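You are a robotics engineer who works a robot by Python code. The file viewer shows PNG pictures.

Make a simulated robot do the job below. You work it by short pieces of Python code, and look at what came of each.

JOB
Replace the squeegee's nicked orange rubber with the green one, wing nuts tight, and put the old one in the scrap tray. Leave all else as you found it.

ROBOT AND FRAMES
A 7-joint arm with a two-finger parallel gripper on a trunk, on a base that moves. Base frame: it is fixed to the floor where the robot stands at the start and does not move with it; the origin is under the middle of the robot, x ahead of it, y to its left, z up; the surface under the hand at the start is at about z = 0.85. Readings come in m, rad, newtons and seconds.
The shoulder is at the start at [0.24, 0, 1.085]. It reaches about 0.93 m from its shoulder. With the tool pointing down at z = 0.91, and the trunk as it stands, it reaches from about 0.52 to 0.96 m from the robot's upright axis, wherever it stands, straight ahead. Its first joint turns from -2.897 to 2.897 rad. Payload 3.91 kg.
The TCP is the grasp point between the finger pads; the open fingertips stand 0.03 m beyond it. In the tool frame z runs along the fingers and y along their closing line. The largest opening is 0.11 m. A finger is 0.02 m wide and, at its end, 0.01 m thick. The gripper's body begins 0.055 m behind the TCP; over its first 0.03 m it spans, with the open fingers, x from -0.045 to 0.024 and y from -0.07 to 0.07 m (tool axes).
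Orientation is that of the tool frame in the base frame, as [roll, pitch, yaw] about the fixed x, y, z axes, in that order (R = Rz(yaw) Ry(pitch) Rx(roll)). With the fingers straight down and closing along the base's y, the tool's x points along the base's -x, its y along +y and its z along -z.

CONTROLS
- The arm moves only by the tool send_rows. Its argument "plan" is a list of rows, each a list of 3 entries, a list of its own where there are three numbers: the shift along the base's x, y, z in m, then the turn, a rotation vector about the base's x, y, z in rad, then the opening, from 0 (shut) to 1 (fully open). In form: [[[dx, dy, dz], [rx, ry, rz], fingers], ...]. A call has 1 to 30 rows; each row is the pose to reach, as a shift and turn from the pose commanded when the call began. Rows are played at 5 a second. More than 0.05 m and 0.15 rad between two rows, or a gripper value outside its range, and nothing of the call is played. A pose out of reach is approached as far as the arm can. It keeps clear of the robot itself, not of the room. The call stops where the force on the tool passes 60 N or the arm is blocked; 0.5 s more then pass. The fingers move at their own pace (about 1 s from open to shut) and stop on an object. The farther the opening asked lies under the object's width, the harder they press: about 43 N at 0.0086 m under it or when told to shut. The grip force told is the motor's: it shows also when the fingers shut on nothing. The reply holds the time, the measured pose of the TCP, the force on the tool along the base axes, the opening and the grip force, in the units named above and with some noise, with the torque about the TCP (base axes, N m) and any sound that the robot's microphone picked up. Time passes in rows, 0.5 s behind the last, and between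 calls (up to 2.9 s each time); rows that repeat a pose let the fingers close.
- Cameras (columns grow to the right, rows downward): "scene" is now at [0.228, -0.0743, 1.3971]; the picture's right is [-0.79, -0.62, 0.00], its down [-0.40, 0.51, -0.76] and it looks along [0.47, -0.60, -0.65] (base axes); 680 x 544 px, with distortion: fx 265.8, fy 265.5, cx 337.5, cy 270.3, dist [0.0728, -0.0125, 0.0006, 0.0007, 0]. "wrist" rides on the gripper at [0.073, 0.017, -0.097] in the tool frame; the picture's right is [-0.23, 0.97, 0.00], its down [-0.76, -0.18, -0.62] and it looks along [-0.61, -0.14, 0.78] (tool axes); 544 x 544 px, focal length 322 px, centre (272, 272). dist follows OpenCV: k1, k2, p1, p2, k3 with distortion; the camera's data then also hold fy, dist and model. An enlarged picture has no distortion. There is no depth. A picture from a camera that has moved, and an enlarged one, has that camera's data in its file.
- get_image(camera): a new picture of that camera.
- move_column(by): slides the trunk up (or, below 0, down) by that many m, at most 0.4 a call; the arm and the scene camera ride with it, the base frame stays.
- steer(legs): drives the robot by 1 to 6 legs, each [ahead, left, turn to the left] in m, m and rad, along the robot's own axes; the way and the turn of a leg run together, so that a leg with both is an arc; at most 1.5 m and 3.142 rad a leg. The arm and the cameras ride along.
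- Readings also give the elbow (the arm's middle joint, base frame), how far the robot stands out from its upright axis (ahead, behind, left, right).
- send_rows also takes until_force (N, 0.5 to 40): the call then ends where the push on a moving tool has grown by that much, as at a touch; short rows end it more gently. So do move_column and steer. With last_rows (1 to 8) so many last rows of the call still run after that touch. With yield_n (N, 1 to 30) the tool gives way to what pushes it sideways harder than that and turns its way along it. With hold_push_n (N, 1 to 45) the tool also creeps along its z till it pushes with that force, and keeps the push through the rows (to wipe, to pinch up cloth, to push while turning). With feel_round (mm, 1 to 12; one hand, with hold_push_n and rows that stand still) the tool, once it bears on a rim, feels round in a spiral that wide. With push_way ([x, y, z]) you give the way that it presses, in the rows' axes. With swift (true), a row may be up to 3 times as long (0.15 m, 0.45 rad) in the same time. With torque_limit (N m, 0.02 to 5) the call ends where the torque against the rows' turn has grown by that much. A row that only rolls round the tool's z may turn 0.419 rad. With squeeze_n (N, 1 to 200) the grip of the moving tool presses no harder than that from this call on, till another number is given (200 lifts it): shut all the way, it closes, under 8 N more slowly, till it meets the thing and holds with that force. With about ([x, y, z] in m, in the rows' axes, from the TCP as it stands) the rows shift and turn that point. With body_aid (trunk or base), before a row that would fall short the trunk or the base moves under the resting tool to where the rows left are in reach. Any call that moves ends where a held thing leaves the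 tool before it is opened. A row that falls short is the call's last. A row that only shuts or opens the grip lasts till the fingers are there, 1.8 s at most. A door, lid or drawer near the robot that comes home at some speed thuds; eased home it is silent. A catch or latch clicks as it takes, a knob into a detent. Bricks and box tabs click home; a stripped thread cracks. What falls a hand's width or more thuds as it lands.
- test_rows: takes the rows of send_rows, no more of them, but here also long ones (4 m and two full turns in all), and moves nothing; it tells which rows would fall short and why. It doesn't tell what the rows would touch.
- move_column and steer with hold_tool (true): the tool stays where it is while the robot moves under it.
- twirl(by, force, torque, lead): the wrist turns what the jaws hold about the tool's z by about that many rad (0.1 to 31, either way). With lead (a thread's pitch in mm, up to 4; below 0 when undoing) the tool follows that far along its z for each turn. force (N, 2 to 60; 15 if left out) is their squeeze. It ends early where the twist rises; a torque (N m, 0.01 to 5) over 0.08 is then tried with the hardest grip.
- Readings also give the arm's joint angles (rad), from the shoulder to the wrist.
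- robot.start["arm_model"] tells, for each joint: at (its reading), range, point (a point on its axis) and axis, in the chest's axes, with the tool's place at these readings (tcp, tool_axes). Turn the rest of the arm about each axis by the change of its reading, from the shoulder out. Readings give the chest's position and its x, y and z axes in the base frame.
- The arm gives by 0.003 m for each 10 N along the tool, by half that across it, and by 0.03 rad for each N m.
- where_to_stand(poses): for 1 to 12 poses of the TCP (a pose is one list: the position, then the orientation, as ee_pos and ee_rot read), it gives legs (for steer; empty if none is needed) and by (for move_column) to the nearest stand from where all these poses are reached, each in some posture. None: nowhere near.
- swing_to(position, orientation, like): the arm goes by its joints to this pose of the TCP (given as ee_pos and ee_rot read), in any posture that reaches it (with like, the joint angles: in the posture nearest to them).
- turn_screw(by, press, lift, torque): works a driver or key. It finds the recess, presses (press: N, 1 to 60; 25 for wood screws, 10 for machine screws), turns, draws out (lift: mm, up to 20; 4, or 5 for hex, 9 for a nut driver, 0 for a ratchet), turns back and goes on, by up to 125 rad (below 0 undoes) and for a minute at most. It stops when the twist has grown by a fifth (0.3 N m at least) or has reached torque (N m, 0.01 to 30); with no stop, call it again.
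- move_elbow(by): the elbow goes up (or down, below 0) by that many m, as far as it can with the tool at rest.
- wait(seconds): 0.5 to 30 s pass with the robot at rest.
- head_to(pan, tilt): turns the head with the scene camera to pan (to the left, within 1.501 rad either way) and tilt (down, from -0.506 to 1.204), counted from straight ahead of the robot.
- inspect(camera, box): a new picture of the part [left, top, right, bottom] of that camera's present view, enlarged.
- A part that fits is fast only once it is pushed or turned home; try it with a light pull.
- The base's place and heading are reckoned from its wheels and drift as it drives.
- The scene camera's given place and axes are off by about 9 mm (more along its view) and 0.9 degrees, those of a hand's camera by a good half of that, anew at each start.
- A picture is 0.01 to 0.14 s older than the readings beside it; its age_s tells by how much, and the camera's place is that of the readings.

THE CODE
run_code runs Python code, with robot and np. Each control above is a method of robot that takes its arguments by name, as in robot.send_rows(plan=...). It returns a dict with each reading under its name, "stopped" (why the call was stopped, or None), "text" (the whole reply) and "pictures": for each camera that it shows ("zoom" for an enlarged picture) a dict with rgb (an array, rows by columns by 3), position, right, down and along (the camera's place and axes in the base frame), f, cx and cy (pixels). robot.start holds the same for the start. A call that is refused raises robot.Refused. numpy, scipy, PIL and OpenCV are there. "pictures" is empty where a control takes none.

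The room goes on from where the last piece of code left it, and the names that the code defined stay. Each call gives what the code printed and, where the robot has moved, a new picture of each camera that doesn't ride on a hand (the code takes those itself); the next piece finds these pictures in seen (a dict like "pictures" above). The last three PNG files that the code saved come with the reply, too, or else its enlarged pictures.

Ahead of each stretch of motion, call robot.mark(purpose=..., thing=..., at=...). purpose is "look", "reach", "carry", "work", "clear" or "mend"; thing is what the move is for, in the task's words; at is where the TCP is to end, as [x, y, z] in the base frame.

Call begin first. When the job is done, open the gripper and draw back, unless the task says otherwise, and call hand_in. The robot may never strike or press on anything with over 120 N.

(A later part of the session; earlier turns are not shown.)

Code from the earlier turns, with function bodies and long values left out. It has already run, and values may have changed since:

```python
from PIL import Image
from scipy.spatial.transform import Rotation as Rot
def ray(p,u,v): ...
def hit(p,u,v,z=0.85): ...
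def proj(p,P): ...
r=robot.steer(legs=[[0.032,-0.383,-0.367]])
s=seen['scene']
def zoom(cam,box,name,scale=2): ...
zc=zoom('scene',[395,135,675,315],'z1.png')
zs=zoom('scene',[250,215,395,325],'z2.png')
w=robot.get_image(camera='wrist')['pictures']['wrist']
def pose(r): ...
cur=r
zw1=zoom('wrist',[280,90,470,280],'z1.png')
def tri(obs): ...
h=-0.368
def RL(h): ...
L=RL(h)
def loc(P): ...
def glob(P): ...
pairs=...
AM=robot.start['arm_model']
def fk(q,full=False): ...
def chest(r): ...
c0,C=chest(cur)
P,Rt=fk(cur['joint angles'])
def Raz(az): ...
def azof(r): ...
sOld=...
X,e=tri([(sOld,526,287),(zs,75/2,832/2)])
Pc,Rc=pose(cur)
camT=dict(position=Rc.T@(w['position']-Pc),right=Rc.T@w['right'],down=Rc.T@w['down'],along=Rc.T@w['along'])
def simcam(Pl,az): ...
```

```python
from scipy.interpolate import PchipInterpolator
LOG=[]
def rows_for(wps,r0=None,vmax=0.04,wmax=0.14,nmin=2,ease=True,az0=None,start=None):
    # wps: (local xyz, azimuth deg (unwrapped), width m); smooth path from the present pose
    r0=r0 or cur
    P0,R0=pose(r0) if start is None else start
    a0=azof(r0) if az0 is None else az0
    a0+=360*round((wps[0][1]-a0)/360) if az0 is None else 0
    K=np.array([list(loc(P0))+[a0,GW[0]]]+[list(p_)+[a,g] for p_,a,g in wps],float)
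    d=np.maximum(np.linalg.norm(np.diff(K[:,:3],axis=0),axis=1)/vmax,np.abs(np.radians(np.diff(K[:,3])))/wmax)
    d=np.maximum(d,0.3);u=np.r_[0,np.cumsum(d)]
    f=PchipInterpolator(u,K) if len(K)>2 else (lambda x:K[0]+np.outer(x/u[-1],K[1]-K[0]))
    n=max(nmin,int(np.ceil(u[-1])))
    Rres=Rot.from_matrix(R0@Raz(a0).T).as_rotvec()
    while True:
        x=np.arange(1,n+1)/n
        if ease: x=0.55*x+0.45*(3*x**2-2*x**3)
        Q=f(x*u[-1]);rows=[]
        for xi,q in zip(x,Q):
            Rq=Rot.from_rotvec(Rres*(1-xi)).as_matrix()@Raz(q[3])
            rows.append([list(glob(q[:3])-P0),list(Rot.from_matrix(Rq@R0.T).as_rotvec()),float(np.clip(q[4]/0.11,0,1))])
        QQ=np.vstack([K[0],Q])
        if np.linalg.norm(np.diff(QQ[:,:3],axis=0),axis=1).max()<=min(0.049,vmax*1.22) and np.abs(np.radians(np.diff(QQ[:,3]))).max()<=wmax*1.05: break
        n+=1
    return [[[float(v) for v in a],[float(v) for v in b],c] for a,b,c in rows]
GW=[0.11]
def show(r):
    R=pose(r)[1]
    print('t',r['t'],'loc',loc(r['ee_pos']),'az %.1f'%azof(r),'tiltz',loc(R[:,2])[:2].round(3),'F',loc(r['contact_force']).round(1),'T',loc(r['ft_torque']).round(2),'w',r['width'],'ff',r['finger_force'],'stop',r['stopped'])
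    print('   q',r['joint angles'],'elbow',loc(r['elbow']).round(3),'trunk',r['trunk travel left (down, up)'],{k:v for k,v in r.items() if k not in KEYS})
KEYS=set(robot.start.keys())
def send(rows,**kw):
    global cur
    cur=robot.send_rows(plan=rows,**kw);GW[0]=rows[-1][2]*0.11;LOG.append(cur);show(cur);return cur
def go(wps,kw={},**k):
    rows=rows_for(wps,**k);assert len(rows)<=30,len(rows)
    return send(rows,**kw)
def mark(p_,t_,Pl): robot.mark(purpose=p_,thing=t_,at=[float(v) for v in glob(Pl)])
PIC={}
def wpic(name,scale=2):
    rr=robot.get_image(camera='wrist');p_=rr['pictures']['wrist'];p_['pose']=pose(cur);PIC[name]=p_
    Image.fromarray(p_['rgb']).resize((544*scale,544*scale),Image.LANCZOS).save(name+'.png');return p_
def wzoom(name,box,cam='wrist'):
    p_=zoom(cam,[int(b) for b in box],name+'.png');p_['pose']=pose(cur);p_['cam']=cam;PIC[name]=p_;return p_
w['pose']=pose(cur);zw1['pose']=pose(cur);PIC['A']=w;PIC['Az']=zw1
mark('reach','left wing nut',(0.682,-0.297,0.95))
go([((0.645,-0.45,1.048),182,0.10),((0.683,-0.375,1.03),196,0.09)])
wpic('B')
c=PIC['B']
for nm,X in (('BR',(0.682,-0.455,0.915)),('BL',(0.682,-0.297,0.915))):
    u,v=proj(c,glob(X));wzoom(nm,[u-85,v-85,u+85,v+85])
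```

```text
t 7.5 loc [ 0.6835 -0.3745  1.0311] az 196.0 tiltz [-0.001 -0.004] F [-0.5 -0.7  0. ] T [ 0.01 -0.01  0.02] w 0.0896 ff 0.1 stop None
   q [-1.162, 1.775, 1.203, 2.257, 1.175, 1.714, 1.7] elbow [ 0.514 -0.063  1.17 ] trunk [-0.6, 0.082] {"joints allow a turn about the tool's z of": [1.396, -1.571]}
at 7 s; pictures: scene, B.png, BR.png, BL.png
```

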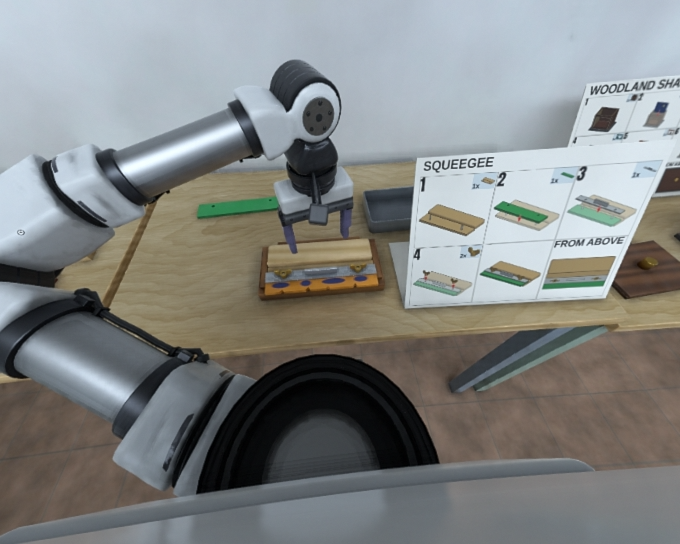

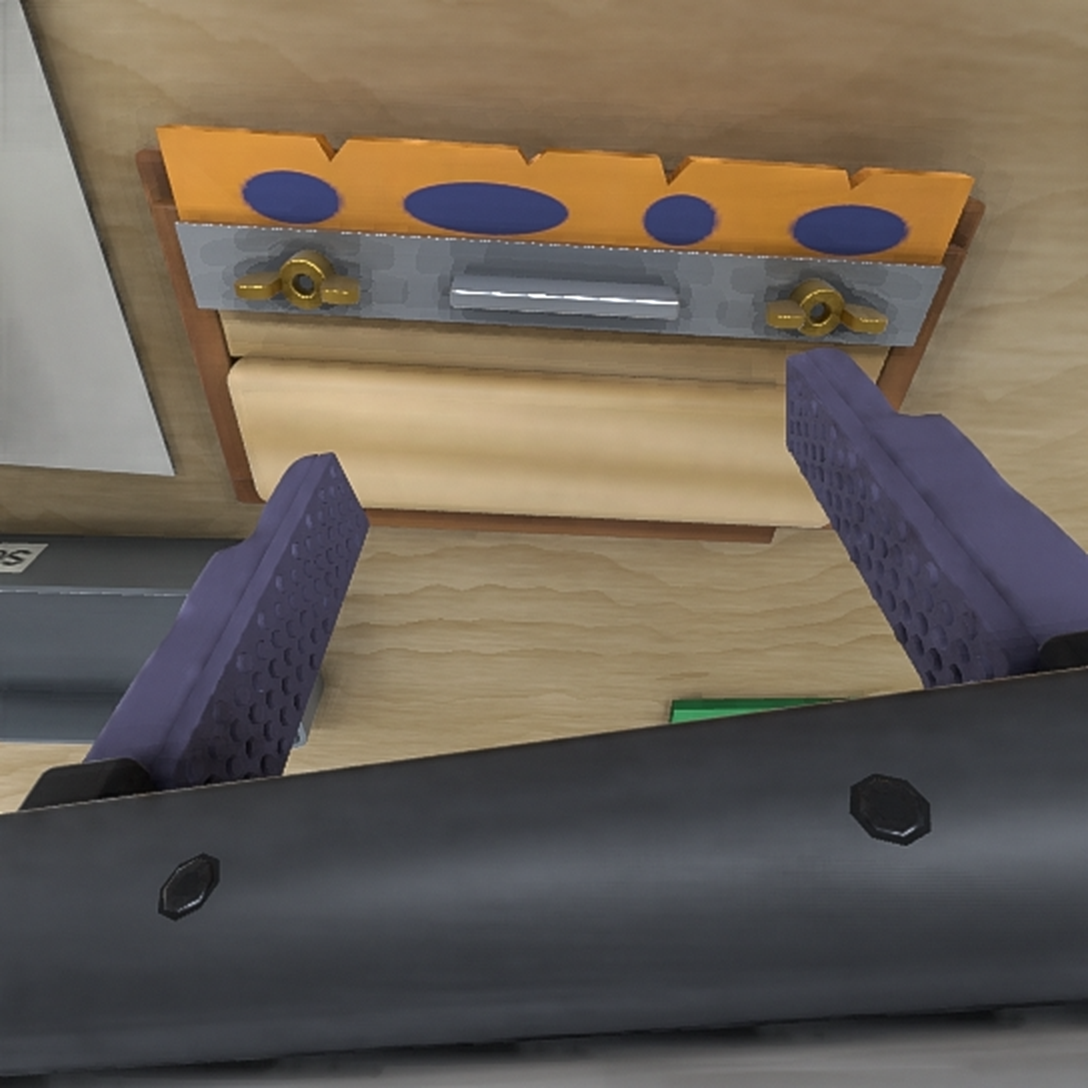

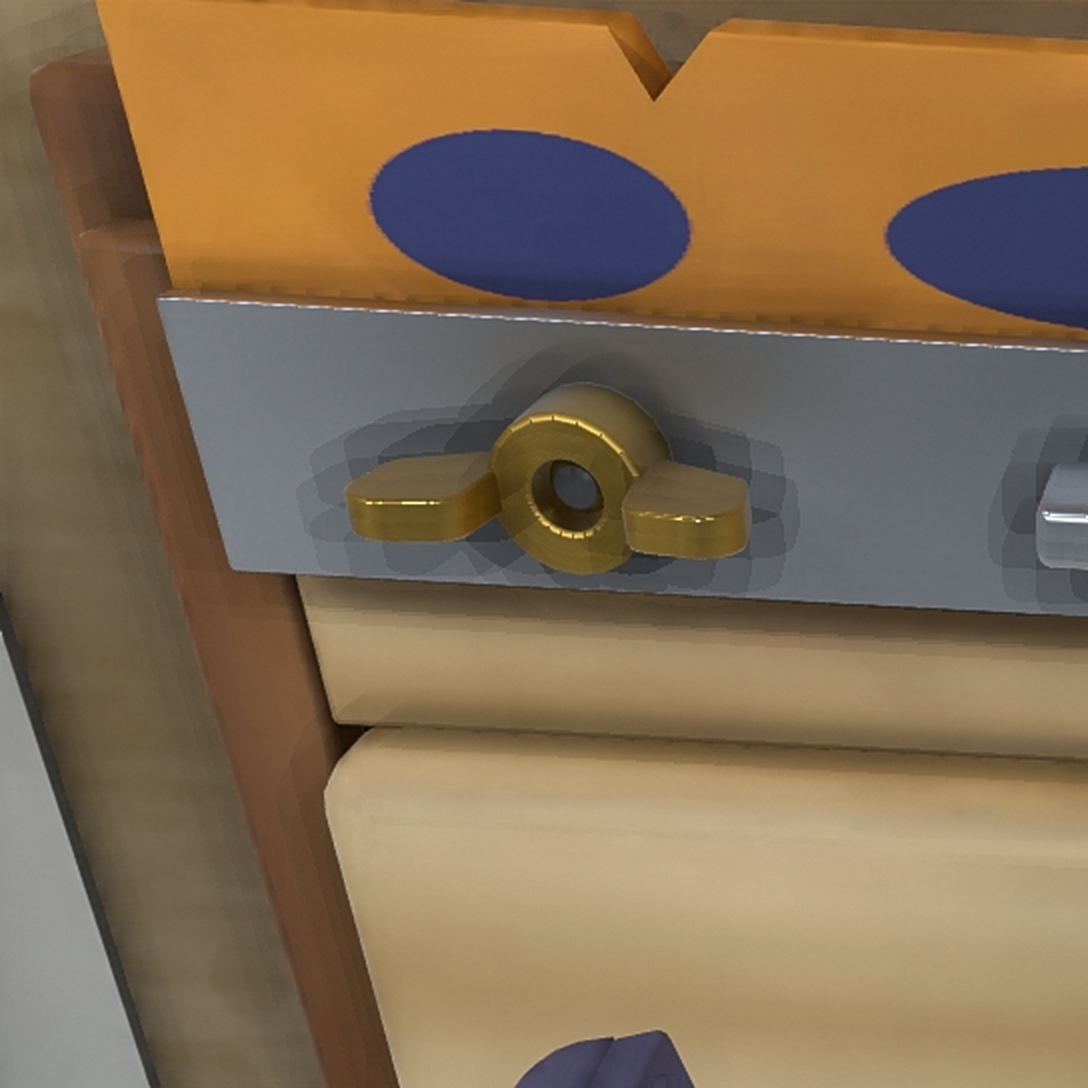

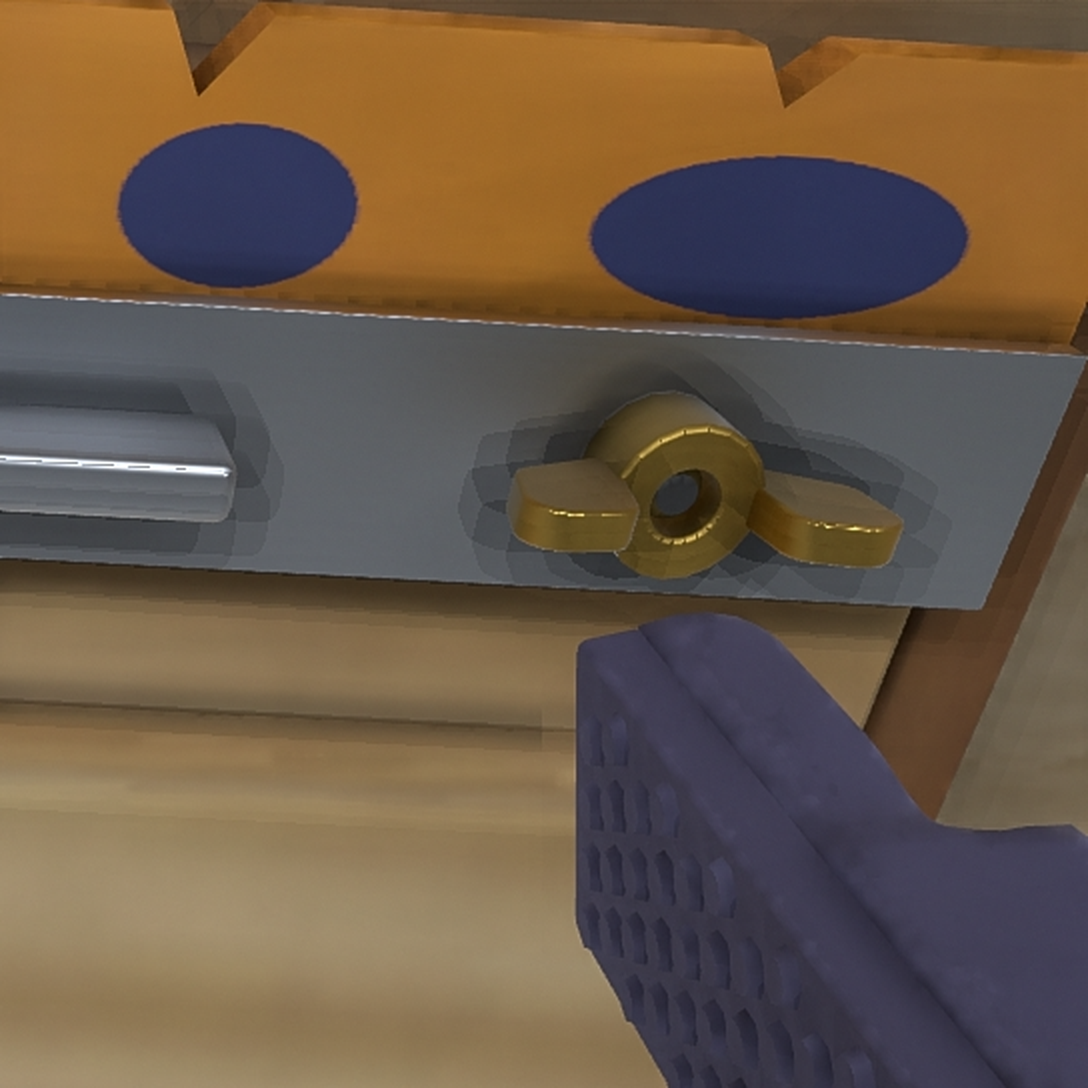

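```python
def T(*obs):
    X,e=tri([(PIC[n],u/2,v/2) for n,u,v in obs]);return loc(X),e
print('nutR',T(('Az',632,516),('BR',566,498)))
print('notch',T(('Az',674,211),('BR',655,100)))
print('stripFR',T(('Az',294,456),('BR',159,297)))
print('stripBR',T(('Az',314,630),('BR',232,569)))
print('rubFR',T(('A',652,267),('B',157,128)))
print('tongueBR',T(('Az',316,722),('BR',336,724)))
print('foot',T(('A',568,543),('B',174,475)))
print('fin',T(('Az',1033,438),('BR',1041,514)))
wzoom('sg',[185,165,315,255],'scene');wzoom('st',[350,140,510,320],'scene');wzoom('ss',[255,225,390,310],'scene')
PIC['S1']=seen['scene']
```

```text
nutR (array([ 0.6728, -0.4474,  0.9287]), [0.0003, 0.0003])
notch (array([ 0.642 , -0.4382,  0.9141]), [0.0004, 0.0004])
stripFR (array([ 0.6602, -0.4864,  0.9169]), [0.0005, 0.0005])
stripBR (array([ 0.6853, -0.4866,  0.9169]), [0.0003, 0.0003])
rubFR (array([ 0.6363, -0.4866,  0.9117]), [0.0001, 0.0001])
tongueBR (array([ 0.7072, -0.4867,  0.9036]), [0.0004, 0.0004])
foot (array([ 0.7846, -0.5466,  0.8671]), [0.0007, 0.0007])
fin (array([ 0.6707, -0.4026,  0.934 ]), [0.0008, 0.0008])
at 7 s; pictures: sg.png, st.png, ss.png
```

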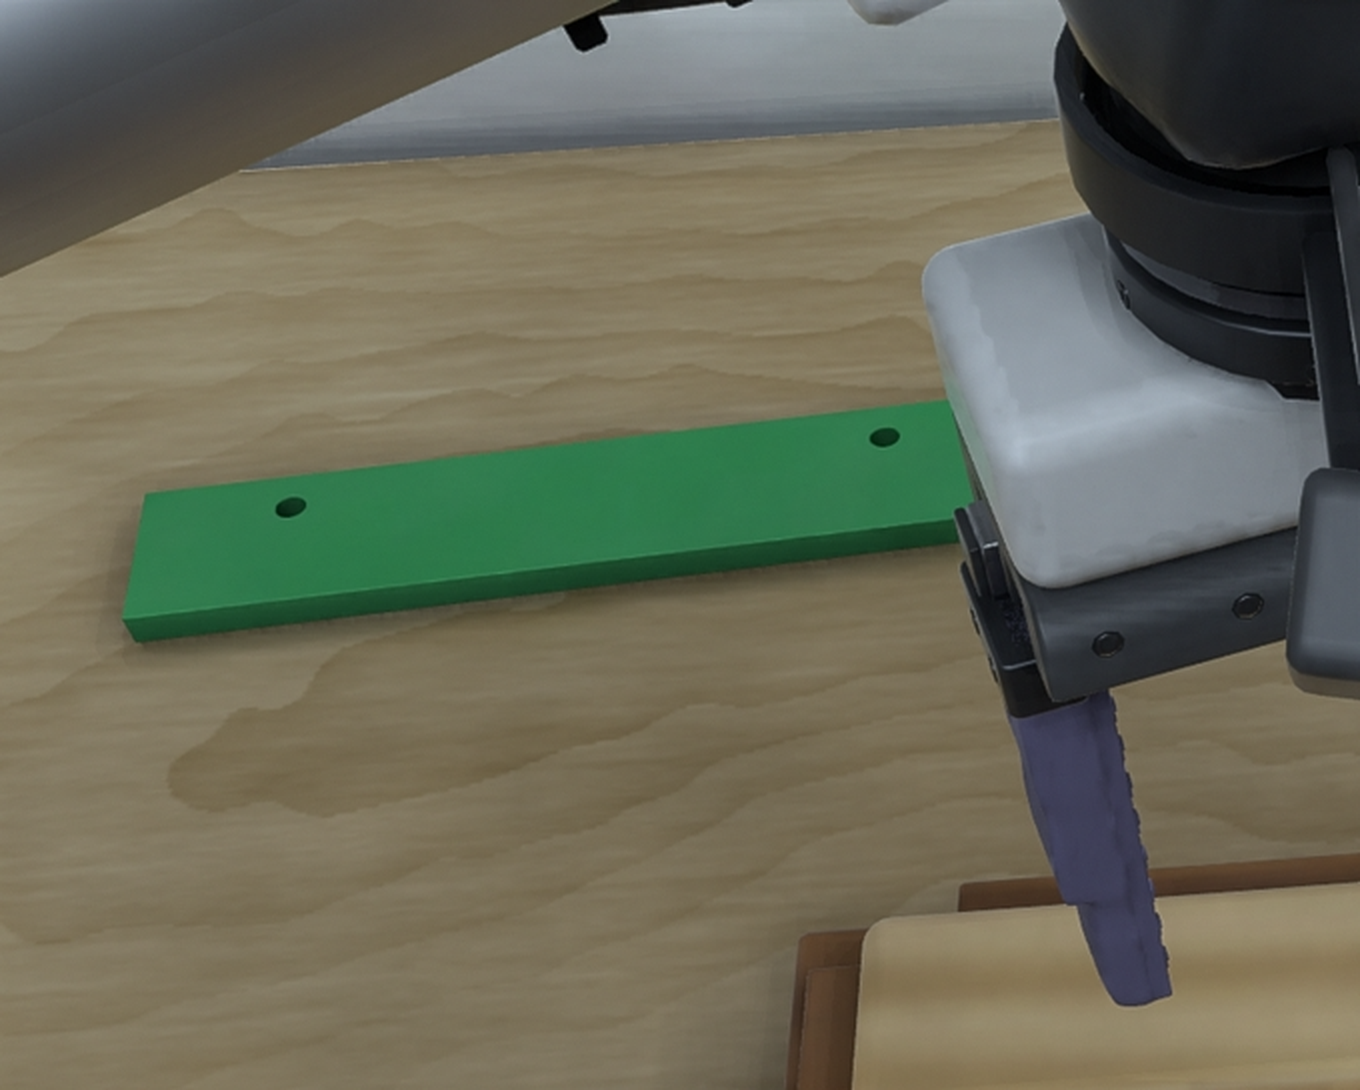

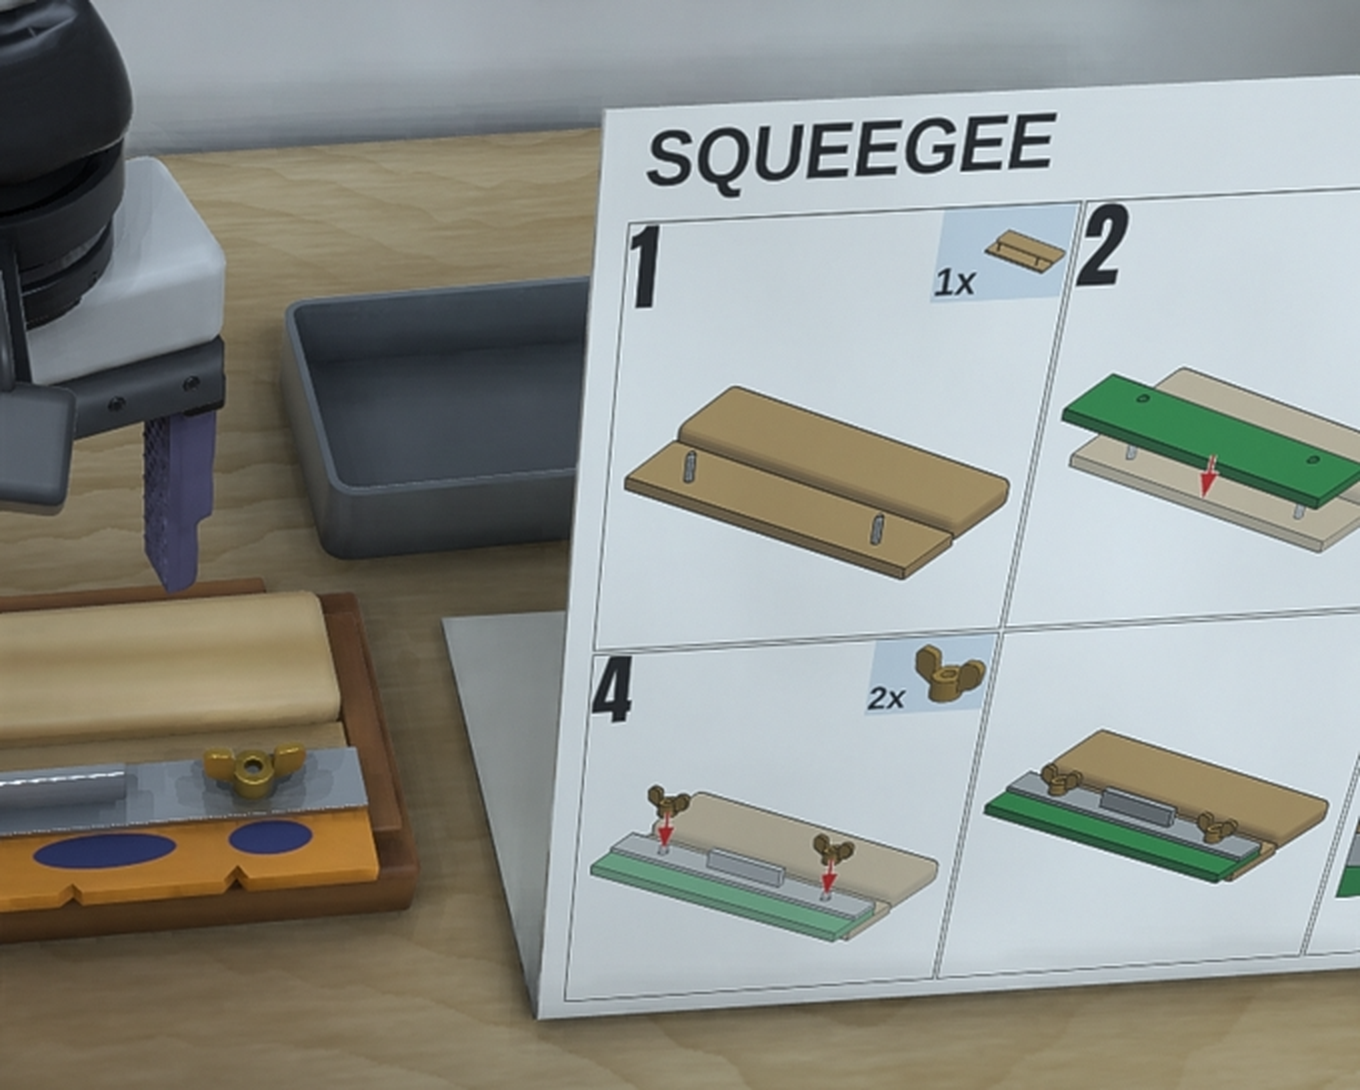

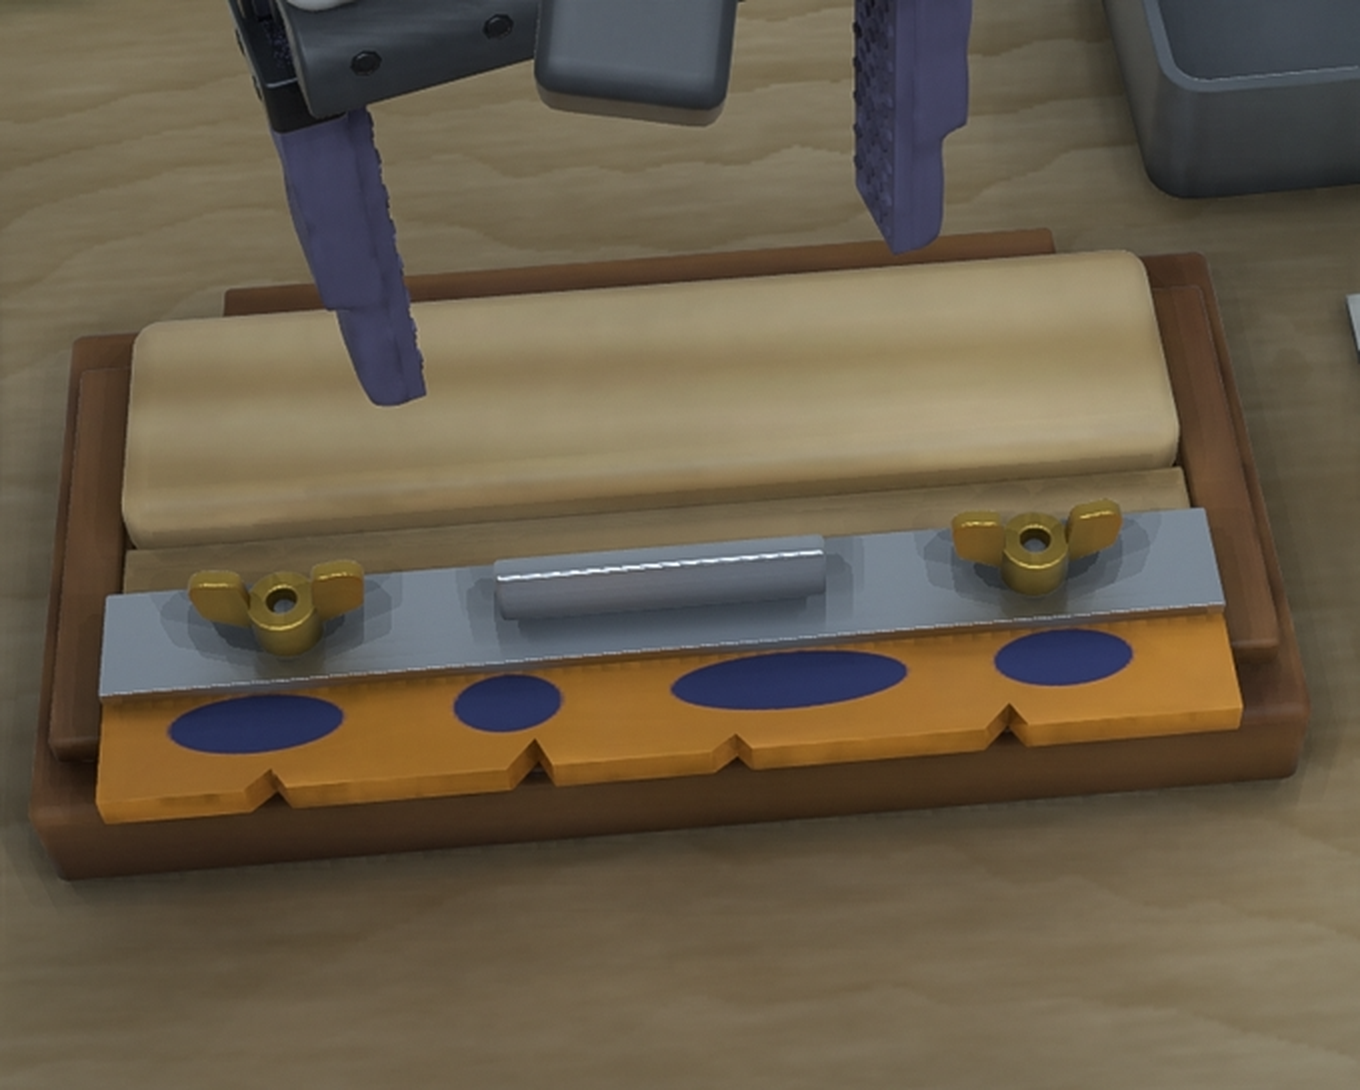

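```python
nl=loc(hit(PIC['BL'],686/2,506/2,0.9287));print(nl)
go([((nl[0]+0.002,nl[1],0.99),270,0.05)])
wpic('C');wzoom('Cz',[180,100,380,300])
```

```text
[ 0.6728 -0.2903  0.9287]
t 10.1 loc [ 0.6761 -0.2899  0.9897] az 270.2 tiltz [-0.002  0.001] F [ 1.1 -0.2 -0.2] T [0.03 0.01 0.  ] w 0.0498 ff 0.0 stop None
   q [-1.445, 1.869, 1.361, 2.3, 1.211, 1.525, 0.689] elbow [ 0.418 -0.033  1.198] trunk [-0.6, 0.082] {"joints allow a turn about the tool's z of": [2.443, -0.698]}
at 10 s; pictures: scene, C.png, Cz.png
```

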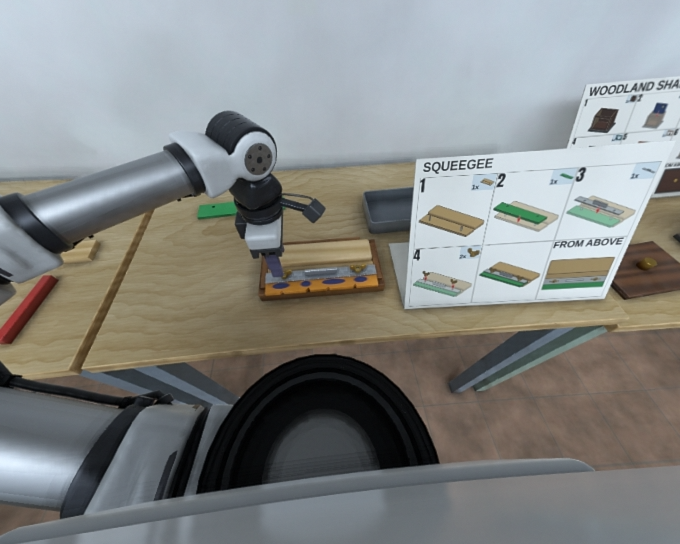

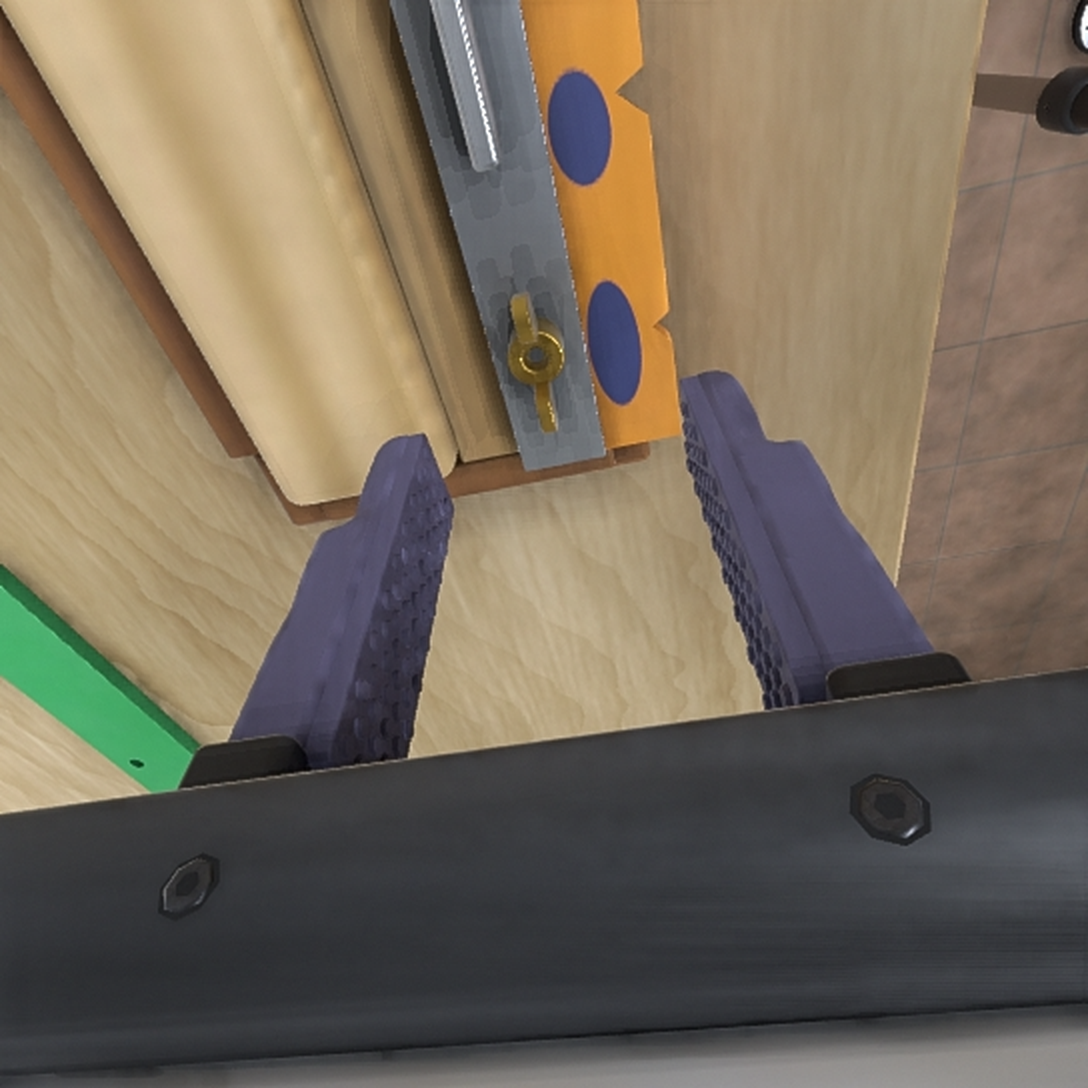

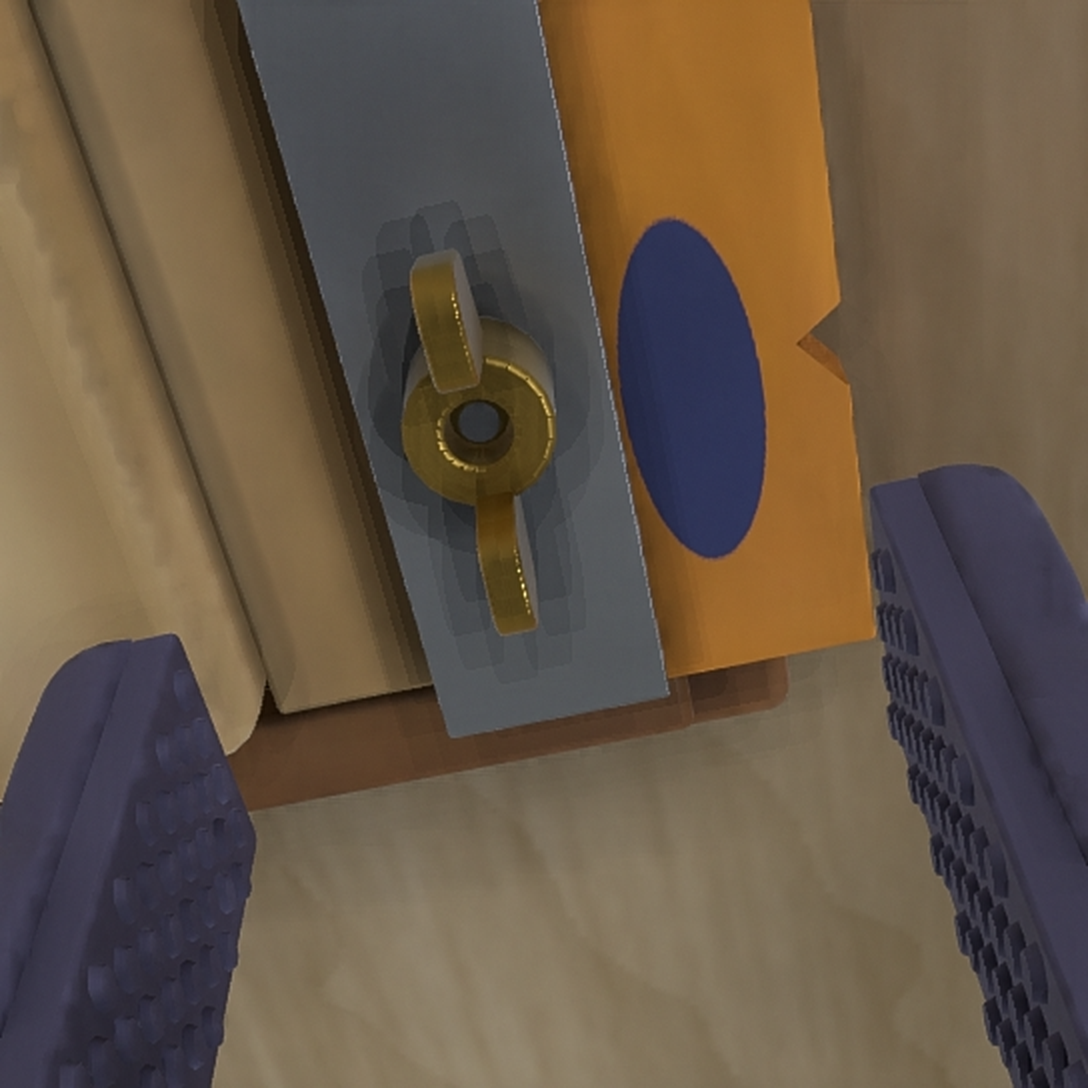

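```python
from scipy.optimize import least_squares
OBS={'nutR':[('Az',632,516),('BR',566,498)],
'notch1':[('Az',674,211),('BR',655,100)],
'stripFR':[('Az',294,456),('BR',159,297)],
'stripBR':[('Az',314,630),('BR',232,569)],
'tongueBR':[('Az',316,722),('BR',336,724)],
'foot':[('A',568,543),('B',174,475)],
'nutL':[('BL',686,506),('Cz',477,435)],
'notch4':[('BL',785,107),('Cz',798,343)],
'notch3':[('BL',199,95),('C',617,93)],
'stripBL':[('BL',981,608),('Cz',450,738)],
'stripFL':[('BL',1083,356),('Cz',668,695)],
'rubFL':[('B',971,178),('Cz',874,638)],
'spot4':[('B',850,229.5),('Cz',691,389)],
}
FING=[('A',0.11,-1,1,287,462),('A',0.11,-1,-1,327,533),('A',0.11,1,1,843,348),('A',0.11,1,-1,839,438),
('B',0.0896,-1,1,331,453),('B',0.0896,-1,-1,369,521),('BL',0.0896,1,1,577,646),('BL',0.0896,1,-1,577,916),
('Cz',0.0498,-1,1,176,633),('Cz',0.0498,-1,-1,256,832),('Cz',0.0498,1,1,870,489)]
def corr(p_,x):
    P,R=p_['pose'];D=R@Rot.from_rotvec(x[3:6]).as_matrix()@R.T
    q=dict(p_);q['position']=p_['position']+R@x[:3]
    for k in('right','down','along'):q[k]=D@p_[k]
    return q
def BA(verbose=True,fs=0.0006):
    names=list(OBS);X0=[tri([(PIC[n],u/2,v/2) for n,u,v in OBS[k]])[0] for k in names]
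    pics=sorted({o[0] for k in names for o in OBS[k]}|{f[0] for f in FING})
    grp=sorted({n[0] for n in pics})
    def cams(x):
        out={}
        for n in pics:
            g=grp.index(n[0]);e=x[8+3*len(names)+6*g:][:6]
            out[n]=corr(PIC[n],x[:6]+e)
        return out
    def res(x):
        cs=cams(x);r=[]
        for i,k in enumerate(names):
            X=x[8+3*i:11+3*i]
            for n,u,v in OBS[k]:
                c=cs[n];sig=np.hypot(0.7,0.0006*c['f']);r+=list((proj(c,X)-[u/2,v/2])/sig)
        for n,wd,sy,sx,u,v in FING:
            c=corr(PIC[n],x[:6]);P,R=c['pose'];X=P+R@np.array([sx*x[6],sy*(wd/2+x[7]),0.03])
            r+=list((proj(c,X)-[u/2,v/2])/(fs/0.14*c['f']))
        r+=list(x[:3]/0.004)+list(x[3:6]/0.007)+[(x[6]-0.009)/0.002,x[7]/0.001]
        for g in range(len(grp)):
            e=x[8+3*len(names)+6*g:][:6];r+=list(e[:3]/0.0002)+list(e[3:]/0.001)
        return np.array(r)
    x0=np.r_[np.zeros(6),0.009,0,np.ravel(X0),np.zeros(6*len(grp))]
    so=least_squares(res,x0,x_scale=0.001);x=so.x
    sd=np.sqrt(np.diag(np.linalg.inv(so.jac.T@so.jac)))
    W={k:loc(x[8+3*i:11+3*i]) for i,k in enumerate(names)}
    if verbose:
        print('cal',x[:8],'sd',sd[:8],'rms',np.sqrt(np.mean(so.fun**2)),'max',np.abs(so.fun).max())
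        for i,k in enumerate(names):print(k,W[k],sd[8+3*i:11+3*i])
    return x[:6],W
CAL,W=BA()
print(PIC['Cz']['along'],PIC['C']['along'],PIC['Cz']['f'],PIC['Cz']['cx'])
```

```text
cal [-0.0059 -0.0053  0.0109 -0.0022  0.001  -0.0031  0.0095  0.001 ] sd [0.0009 0.0006 0.0007 0.0031 0.0048 0.0028 0.0002 0.0003] rms 0.8565307958242879 max 3.336524177037569
nutR [ 0.6803 -0.4511  0.9148] [0.0007 0.0004 0.0013]
notch1 [ 0.6491 -0.4418  0.9001] [0.0006 0.0004 0.0014]
stripFR [ 0.6677 -0.4906  0.9027] [0.0007 0.0005 0.0014]
stripBR [ 0.6931 -0.4907  0.9028] [0.0008 0.0006 0.0014]
tongueBR [ 0.7153 -0.4907  0.8893] [0.0009 0.0007 0.0015]
foot [ 0.7939 -0.5512  0.852 ] [0.0018 0.0018 0.0027]
nutL [ 0.6811 -0.2906  0.9123] [0.0009 0.0009 0.0028]
notch4 [ 0.6482 -0.2874  0.8989] [0.0004 0.0009 0.0026]
notch3 [ 0.6502 -0.3424  0.8993] [0.0004 0.0004 0.0025]
stripBL [ 0.6938 -0.2504  0.9006] [0.0014 0.0015 0.0034]
stripFL [ 0.6678 -0.2512  0.9016] [0.0009 0.0014 0.0029]
rubFL [ 0.6437 -0.2516  0.8984] [0.0006 0.0016 0.003 ]
spot4 [ 0.6595 -0.2839  0.8963] [0.0006 0.0012 0.0033]
[ 0.3474  0.5188 -0.7811] [ 0.3474  0.5188 -0.7811] 876.9 250.2
at 10 s; pictures: none, as the robot has not moved
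```

```python
go([((0.6808,-0.2908,0.965),270,0.046),((0.6808,-0.2908,0.937),270,0.046)],vmax=0.015)
wpic('D');wzoom('Dz',[190,130,380,320]);wzoom('sD',[255,235,325,300],'scene')
```

```text
t 11.5 loc [ 0.68   -0.2918  0.9363] az 269.8 tiltz [-0.002  0.003] F [ 0.1 -0.6  0.4] T [0.01 0.   0.  ] w 0.0456 ff 0.1 stop None
   q [-1.414, 1.815, 1.503, 2.327, 1.346, 1.456, 0.668] elbow [ 0.432 -0.03   1.174] trunk [-0.6, 0.082] {"joints allow a turn about the tool's z of": [2.269, -1.571]}
at 12 s; pictures: scene, D.png, Dz.png, sD.png
```

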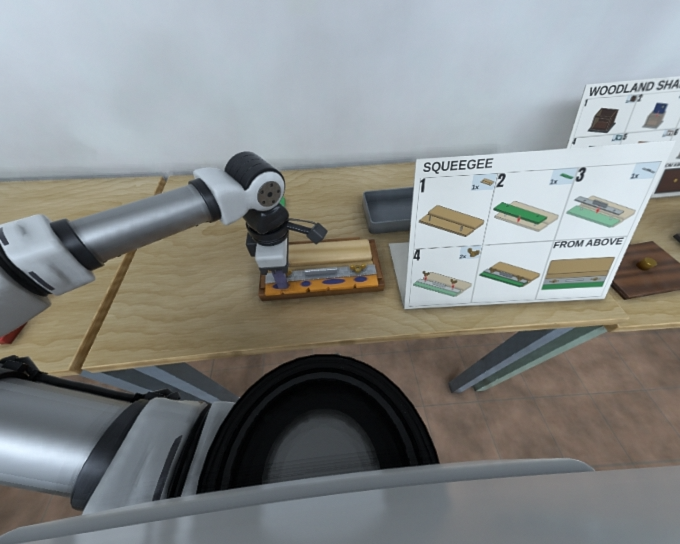

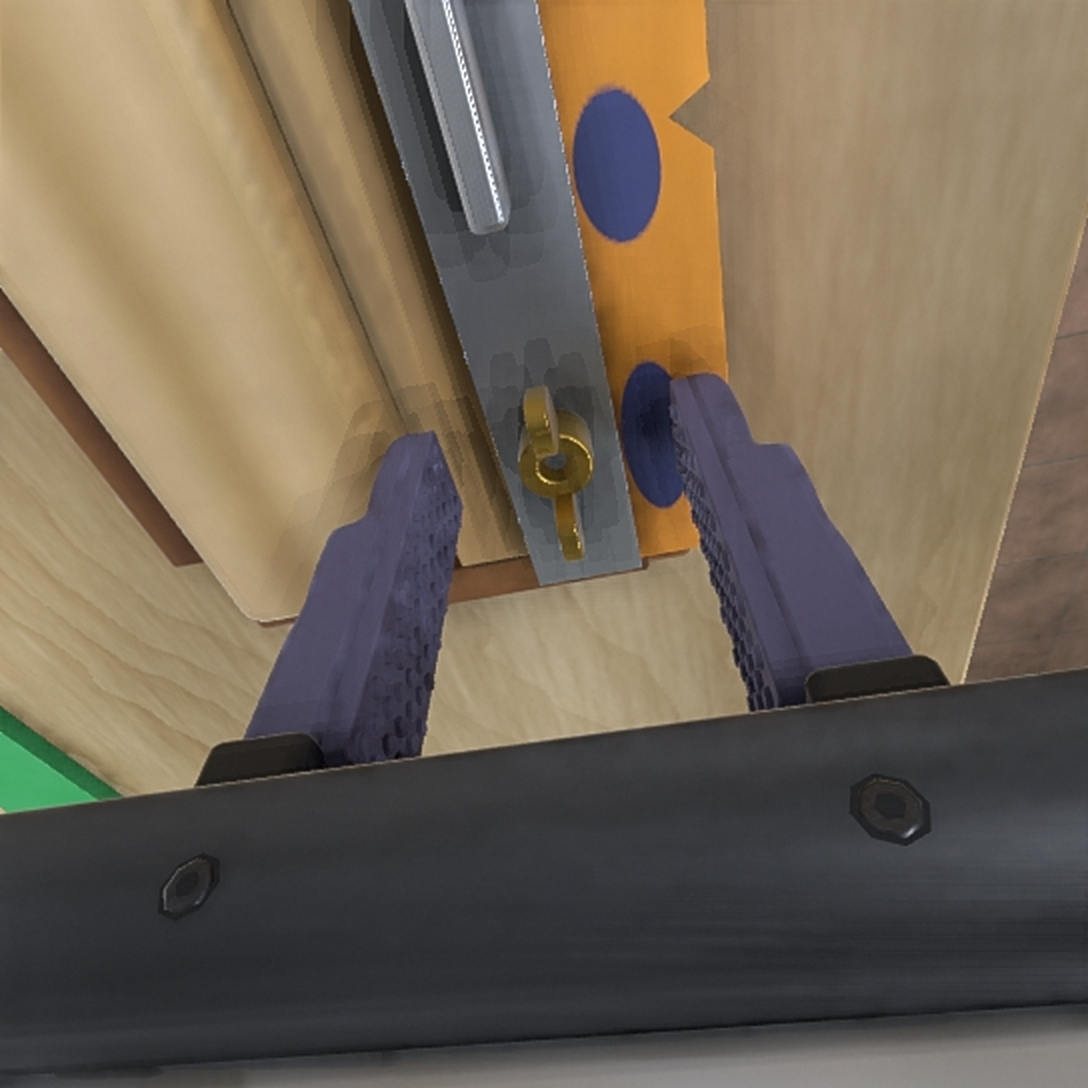

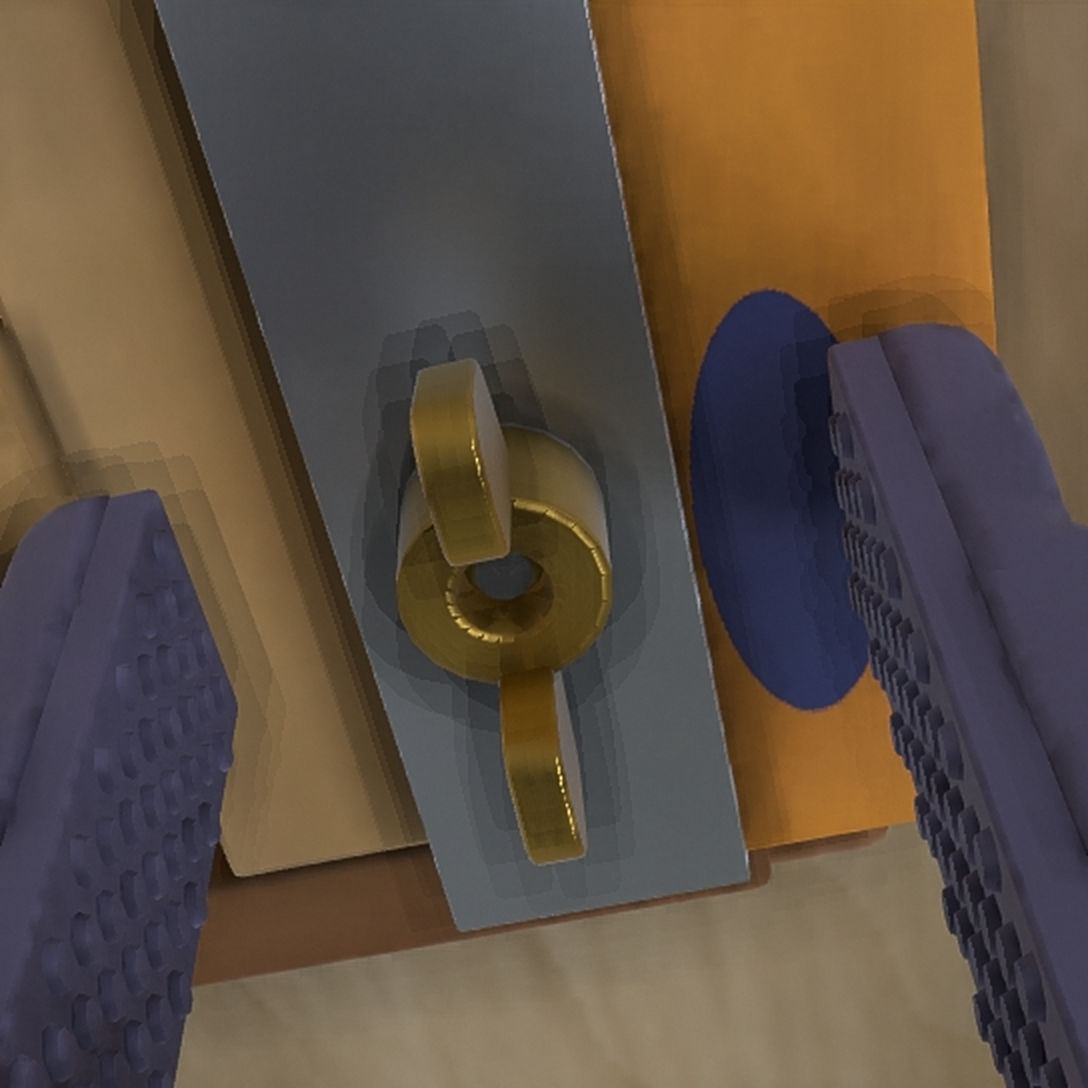

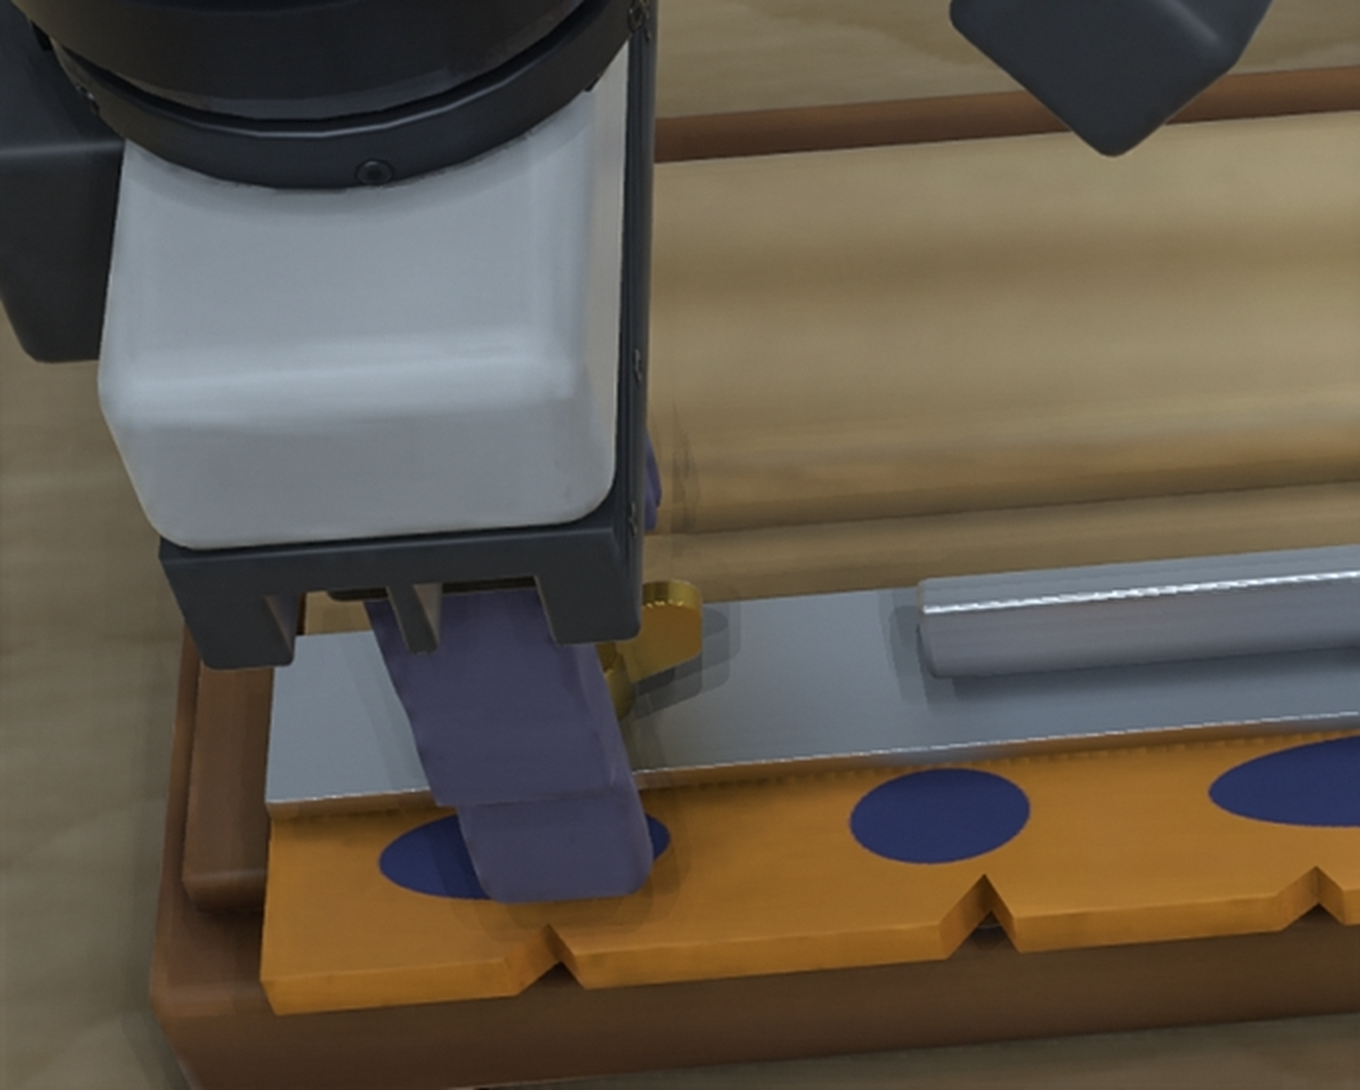

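```python
OBS['nutL'].append(('Dz',502,591));OBS['stripBL'].append(('Dz',459,931));OBS['stripFL'].append(('Dz',749,881))
OBS['notch3'].append(('D',669,118));OBS['tongueBL']=[('Cz',279,713),('Dz',235,877)]
FING+=[('Dz',0.0456,-1,1,155,490),('Dz',0.0456,-1,-1,238,708),('Dz',0.0456,1,1,829,349)]
CAL,W=BA()
def H(n,u,v,z): return loc(hit(corr(PIC[n],CAL),u/2,v/2,z))
def T(*obs):
    X,e=tri([(corr(PIC[n],CAL),u/2,v/2) for n,u,v in obs]);return loc(X),e
print('wing in',T(('Cz',460,390),('Dz',479,562)),'wing far',T(('Cz',518,634),('Dz',558,862)))
print('hub',H('Dz',397,591,0.914),H('Dz',612,591,0.914))
print(H('Dz',445,365,0.918),H('Dz',479,562,0.921),H('Dz',558,862,0.921))
print(H('BR',348,515,0.920),H('BR',749,530,0.920),H('BL',513,520,0.92),H('BL',900,540,0.92))
```

```text
cal [-0.0073 -0.0056  0.0112 -0.0037  0.0075 -0.0028  0.0094  0.0008] sd [0.0007 0.0005 0.0006 0.0028 0.0036 0.0026 0.0002 0.0003] rms 0.8381815256067864 max 3.66151916172467
nutR [ 0.6802 -0.4512  0.9141] [0.0006 0.0004 0.0012]
notch1 [ 0.6489 -0.4419  0.8996] [0.0005 0.0004 0.0013]
stripFR [ 0.6675 -0.4906  0.9022] [0.0006 0.0005 0.0013]
stripBR [ 0.6929 -0.4908  0.9021] [0.0007 0.0005 0.0013]
tongueBR [ 0.7149 -0.4908  0.8885] [0.0008 0.0006 0.0014]
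foot [ 0.793  -0.5511  0.851 ] [0.0016 0.0017 0.0026]
nutL [ 0.6811 -0.2906  0.911 ] [0.0005 0.0006 0.0014]
notch4 [ 0.6482 -0.2875  0.8981] [0.0004 0.0007 0.0016]
notch3 [ 0.6501 -0.3426  0.8985] [0.0003 0.0003 0.0014]
stripBL [ 0.6937 -0.2507  0.9001] [0.0006 0.0008 0.0015]
stripFL [ 0.6678 -0.2517  0.9014] [0.0004 0.0008 0.0014]
rubFL [ 0.6437 -0.2515  0.8972] [0.0004 0.0012 0.0022]
spot4 [ 0.6595 -0.284   0.8955] [0.0005 0.001  0.0025]
tongueBL [ 0.7156 -0.2517  0.8877] [0.001 0.001 0.002]
wing in (array([ 0.6813, -0.2968,  0.9166]), [0.0, 0.0]) wing far (array([ 0.6813, -0.2715,  0.9181]), [0.0, 0.0])
hub [ 0.6876 -0.2944  0.914 ] [ 0.6733 -0.291   0.914 ]
[ 0.68   -0.3115  0.918 ] [ 0.6807 -0.2994  0.921 ] [ 0.6809 -0.274   0.921 ]
[ 0.6811 -0.4695  0.92  ] [ 0.6805 -0.4327  0.92  ] [ 0.6807 -0.3105  0.92  ] [ 0.6805 -0.2732  0.92  ]
at 12 s; pictures: none, as the robot has not moved
```

```python
NL=np.array([0.6811,-0.2906])
mark('work','left wing nut',(NL[0],NL[1],0.935))
rows=rows_for([((NL[0],NL[1],0.935),270,0.046)],nmin=1)
rows=[[rows[-1][0],rows[-1][1],0.3],[rows[-1][0],rows[-1][1],0.0],[rows[-1][0],rows[-1][1],0.0],[rows[-1][0],rows[-1][1],0.0]]
send(rows);print(cur['text'])
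wzoom('Ez',[190,130,380,320])
```

```text
t 12.8 loc [ 0.6804 -0.2905  0.935 ] az 270.0 tiltz [-0.003 -0.004] F [-0.7  0.7  0.1] T [ 0.02  0.01 -0.03] w 0.014 ff 43.2 stop None
   q [-1.417, 1.812, 1.506, 2.323, 1.347, 1.452, 0.672] elbow [ 0.428 -0.03   1.177] trunk [-0.6, 0.082] {'mean force': [-0.29, 0.16, 0.3], "joints allow a turn about the tool's z of": [2.269, -1.571]}
t: 12.8
ee_pos: [0.5304, -0.5158, 0.935]
ee_rot: [3.139, -0.004, -1.939]
contact_force: [-0.4, 0.9, 0.1]
mean force: [-0.29, 0.16, 0.3]
ft_torque: [0.02, 0.0, -0.03]
width: 0.014
finger_force: 43.2
joint angles: [-1.417, 1.812, 1.506, 2.323, 1.347, 1.452, 0.672]
elbow: [0.3885, -0.1815, 1.1769]
joints allow a turn about the tool's z of: [2.269, -1.571]
trunk travel left (down, up): [-0.6, 0.082]
robot x, y, heading: [-0.035, -0.3808, -0.368]
stands out: [0.634, 0.34, 0.414, 0.34]
chest position: [0.0944, -0.432, 1.0873]
chest axes: [[0.933, -0.3599, 0.0], [0.3599, 0.933, 0.0], [0.0, 0.0, 1.0]]
head pan, tilt: [-0.101, 0.949]
at 13 s; pictures: scene, Ez.png
```

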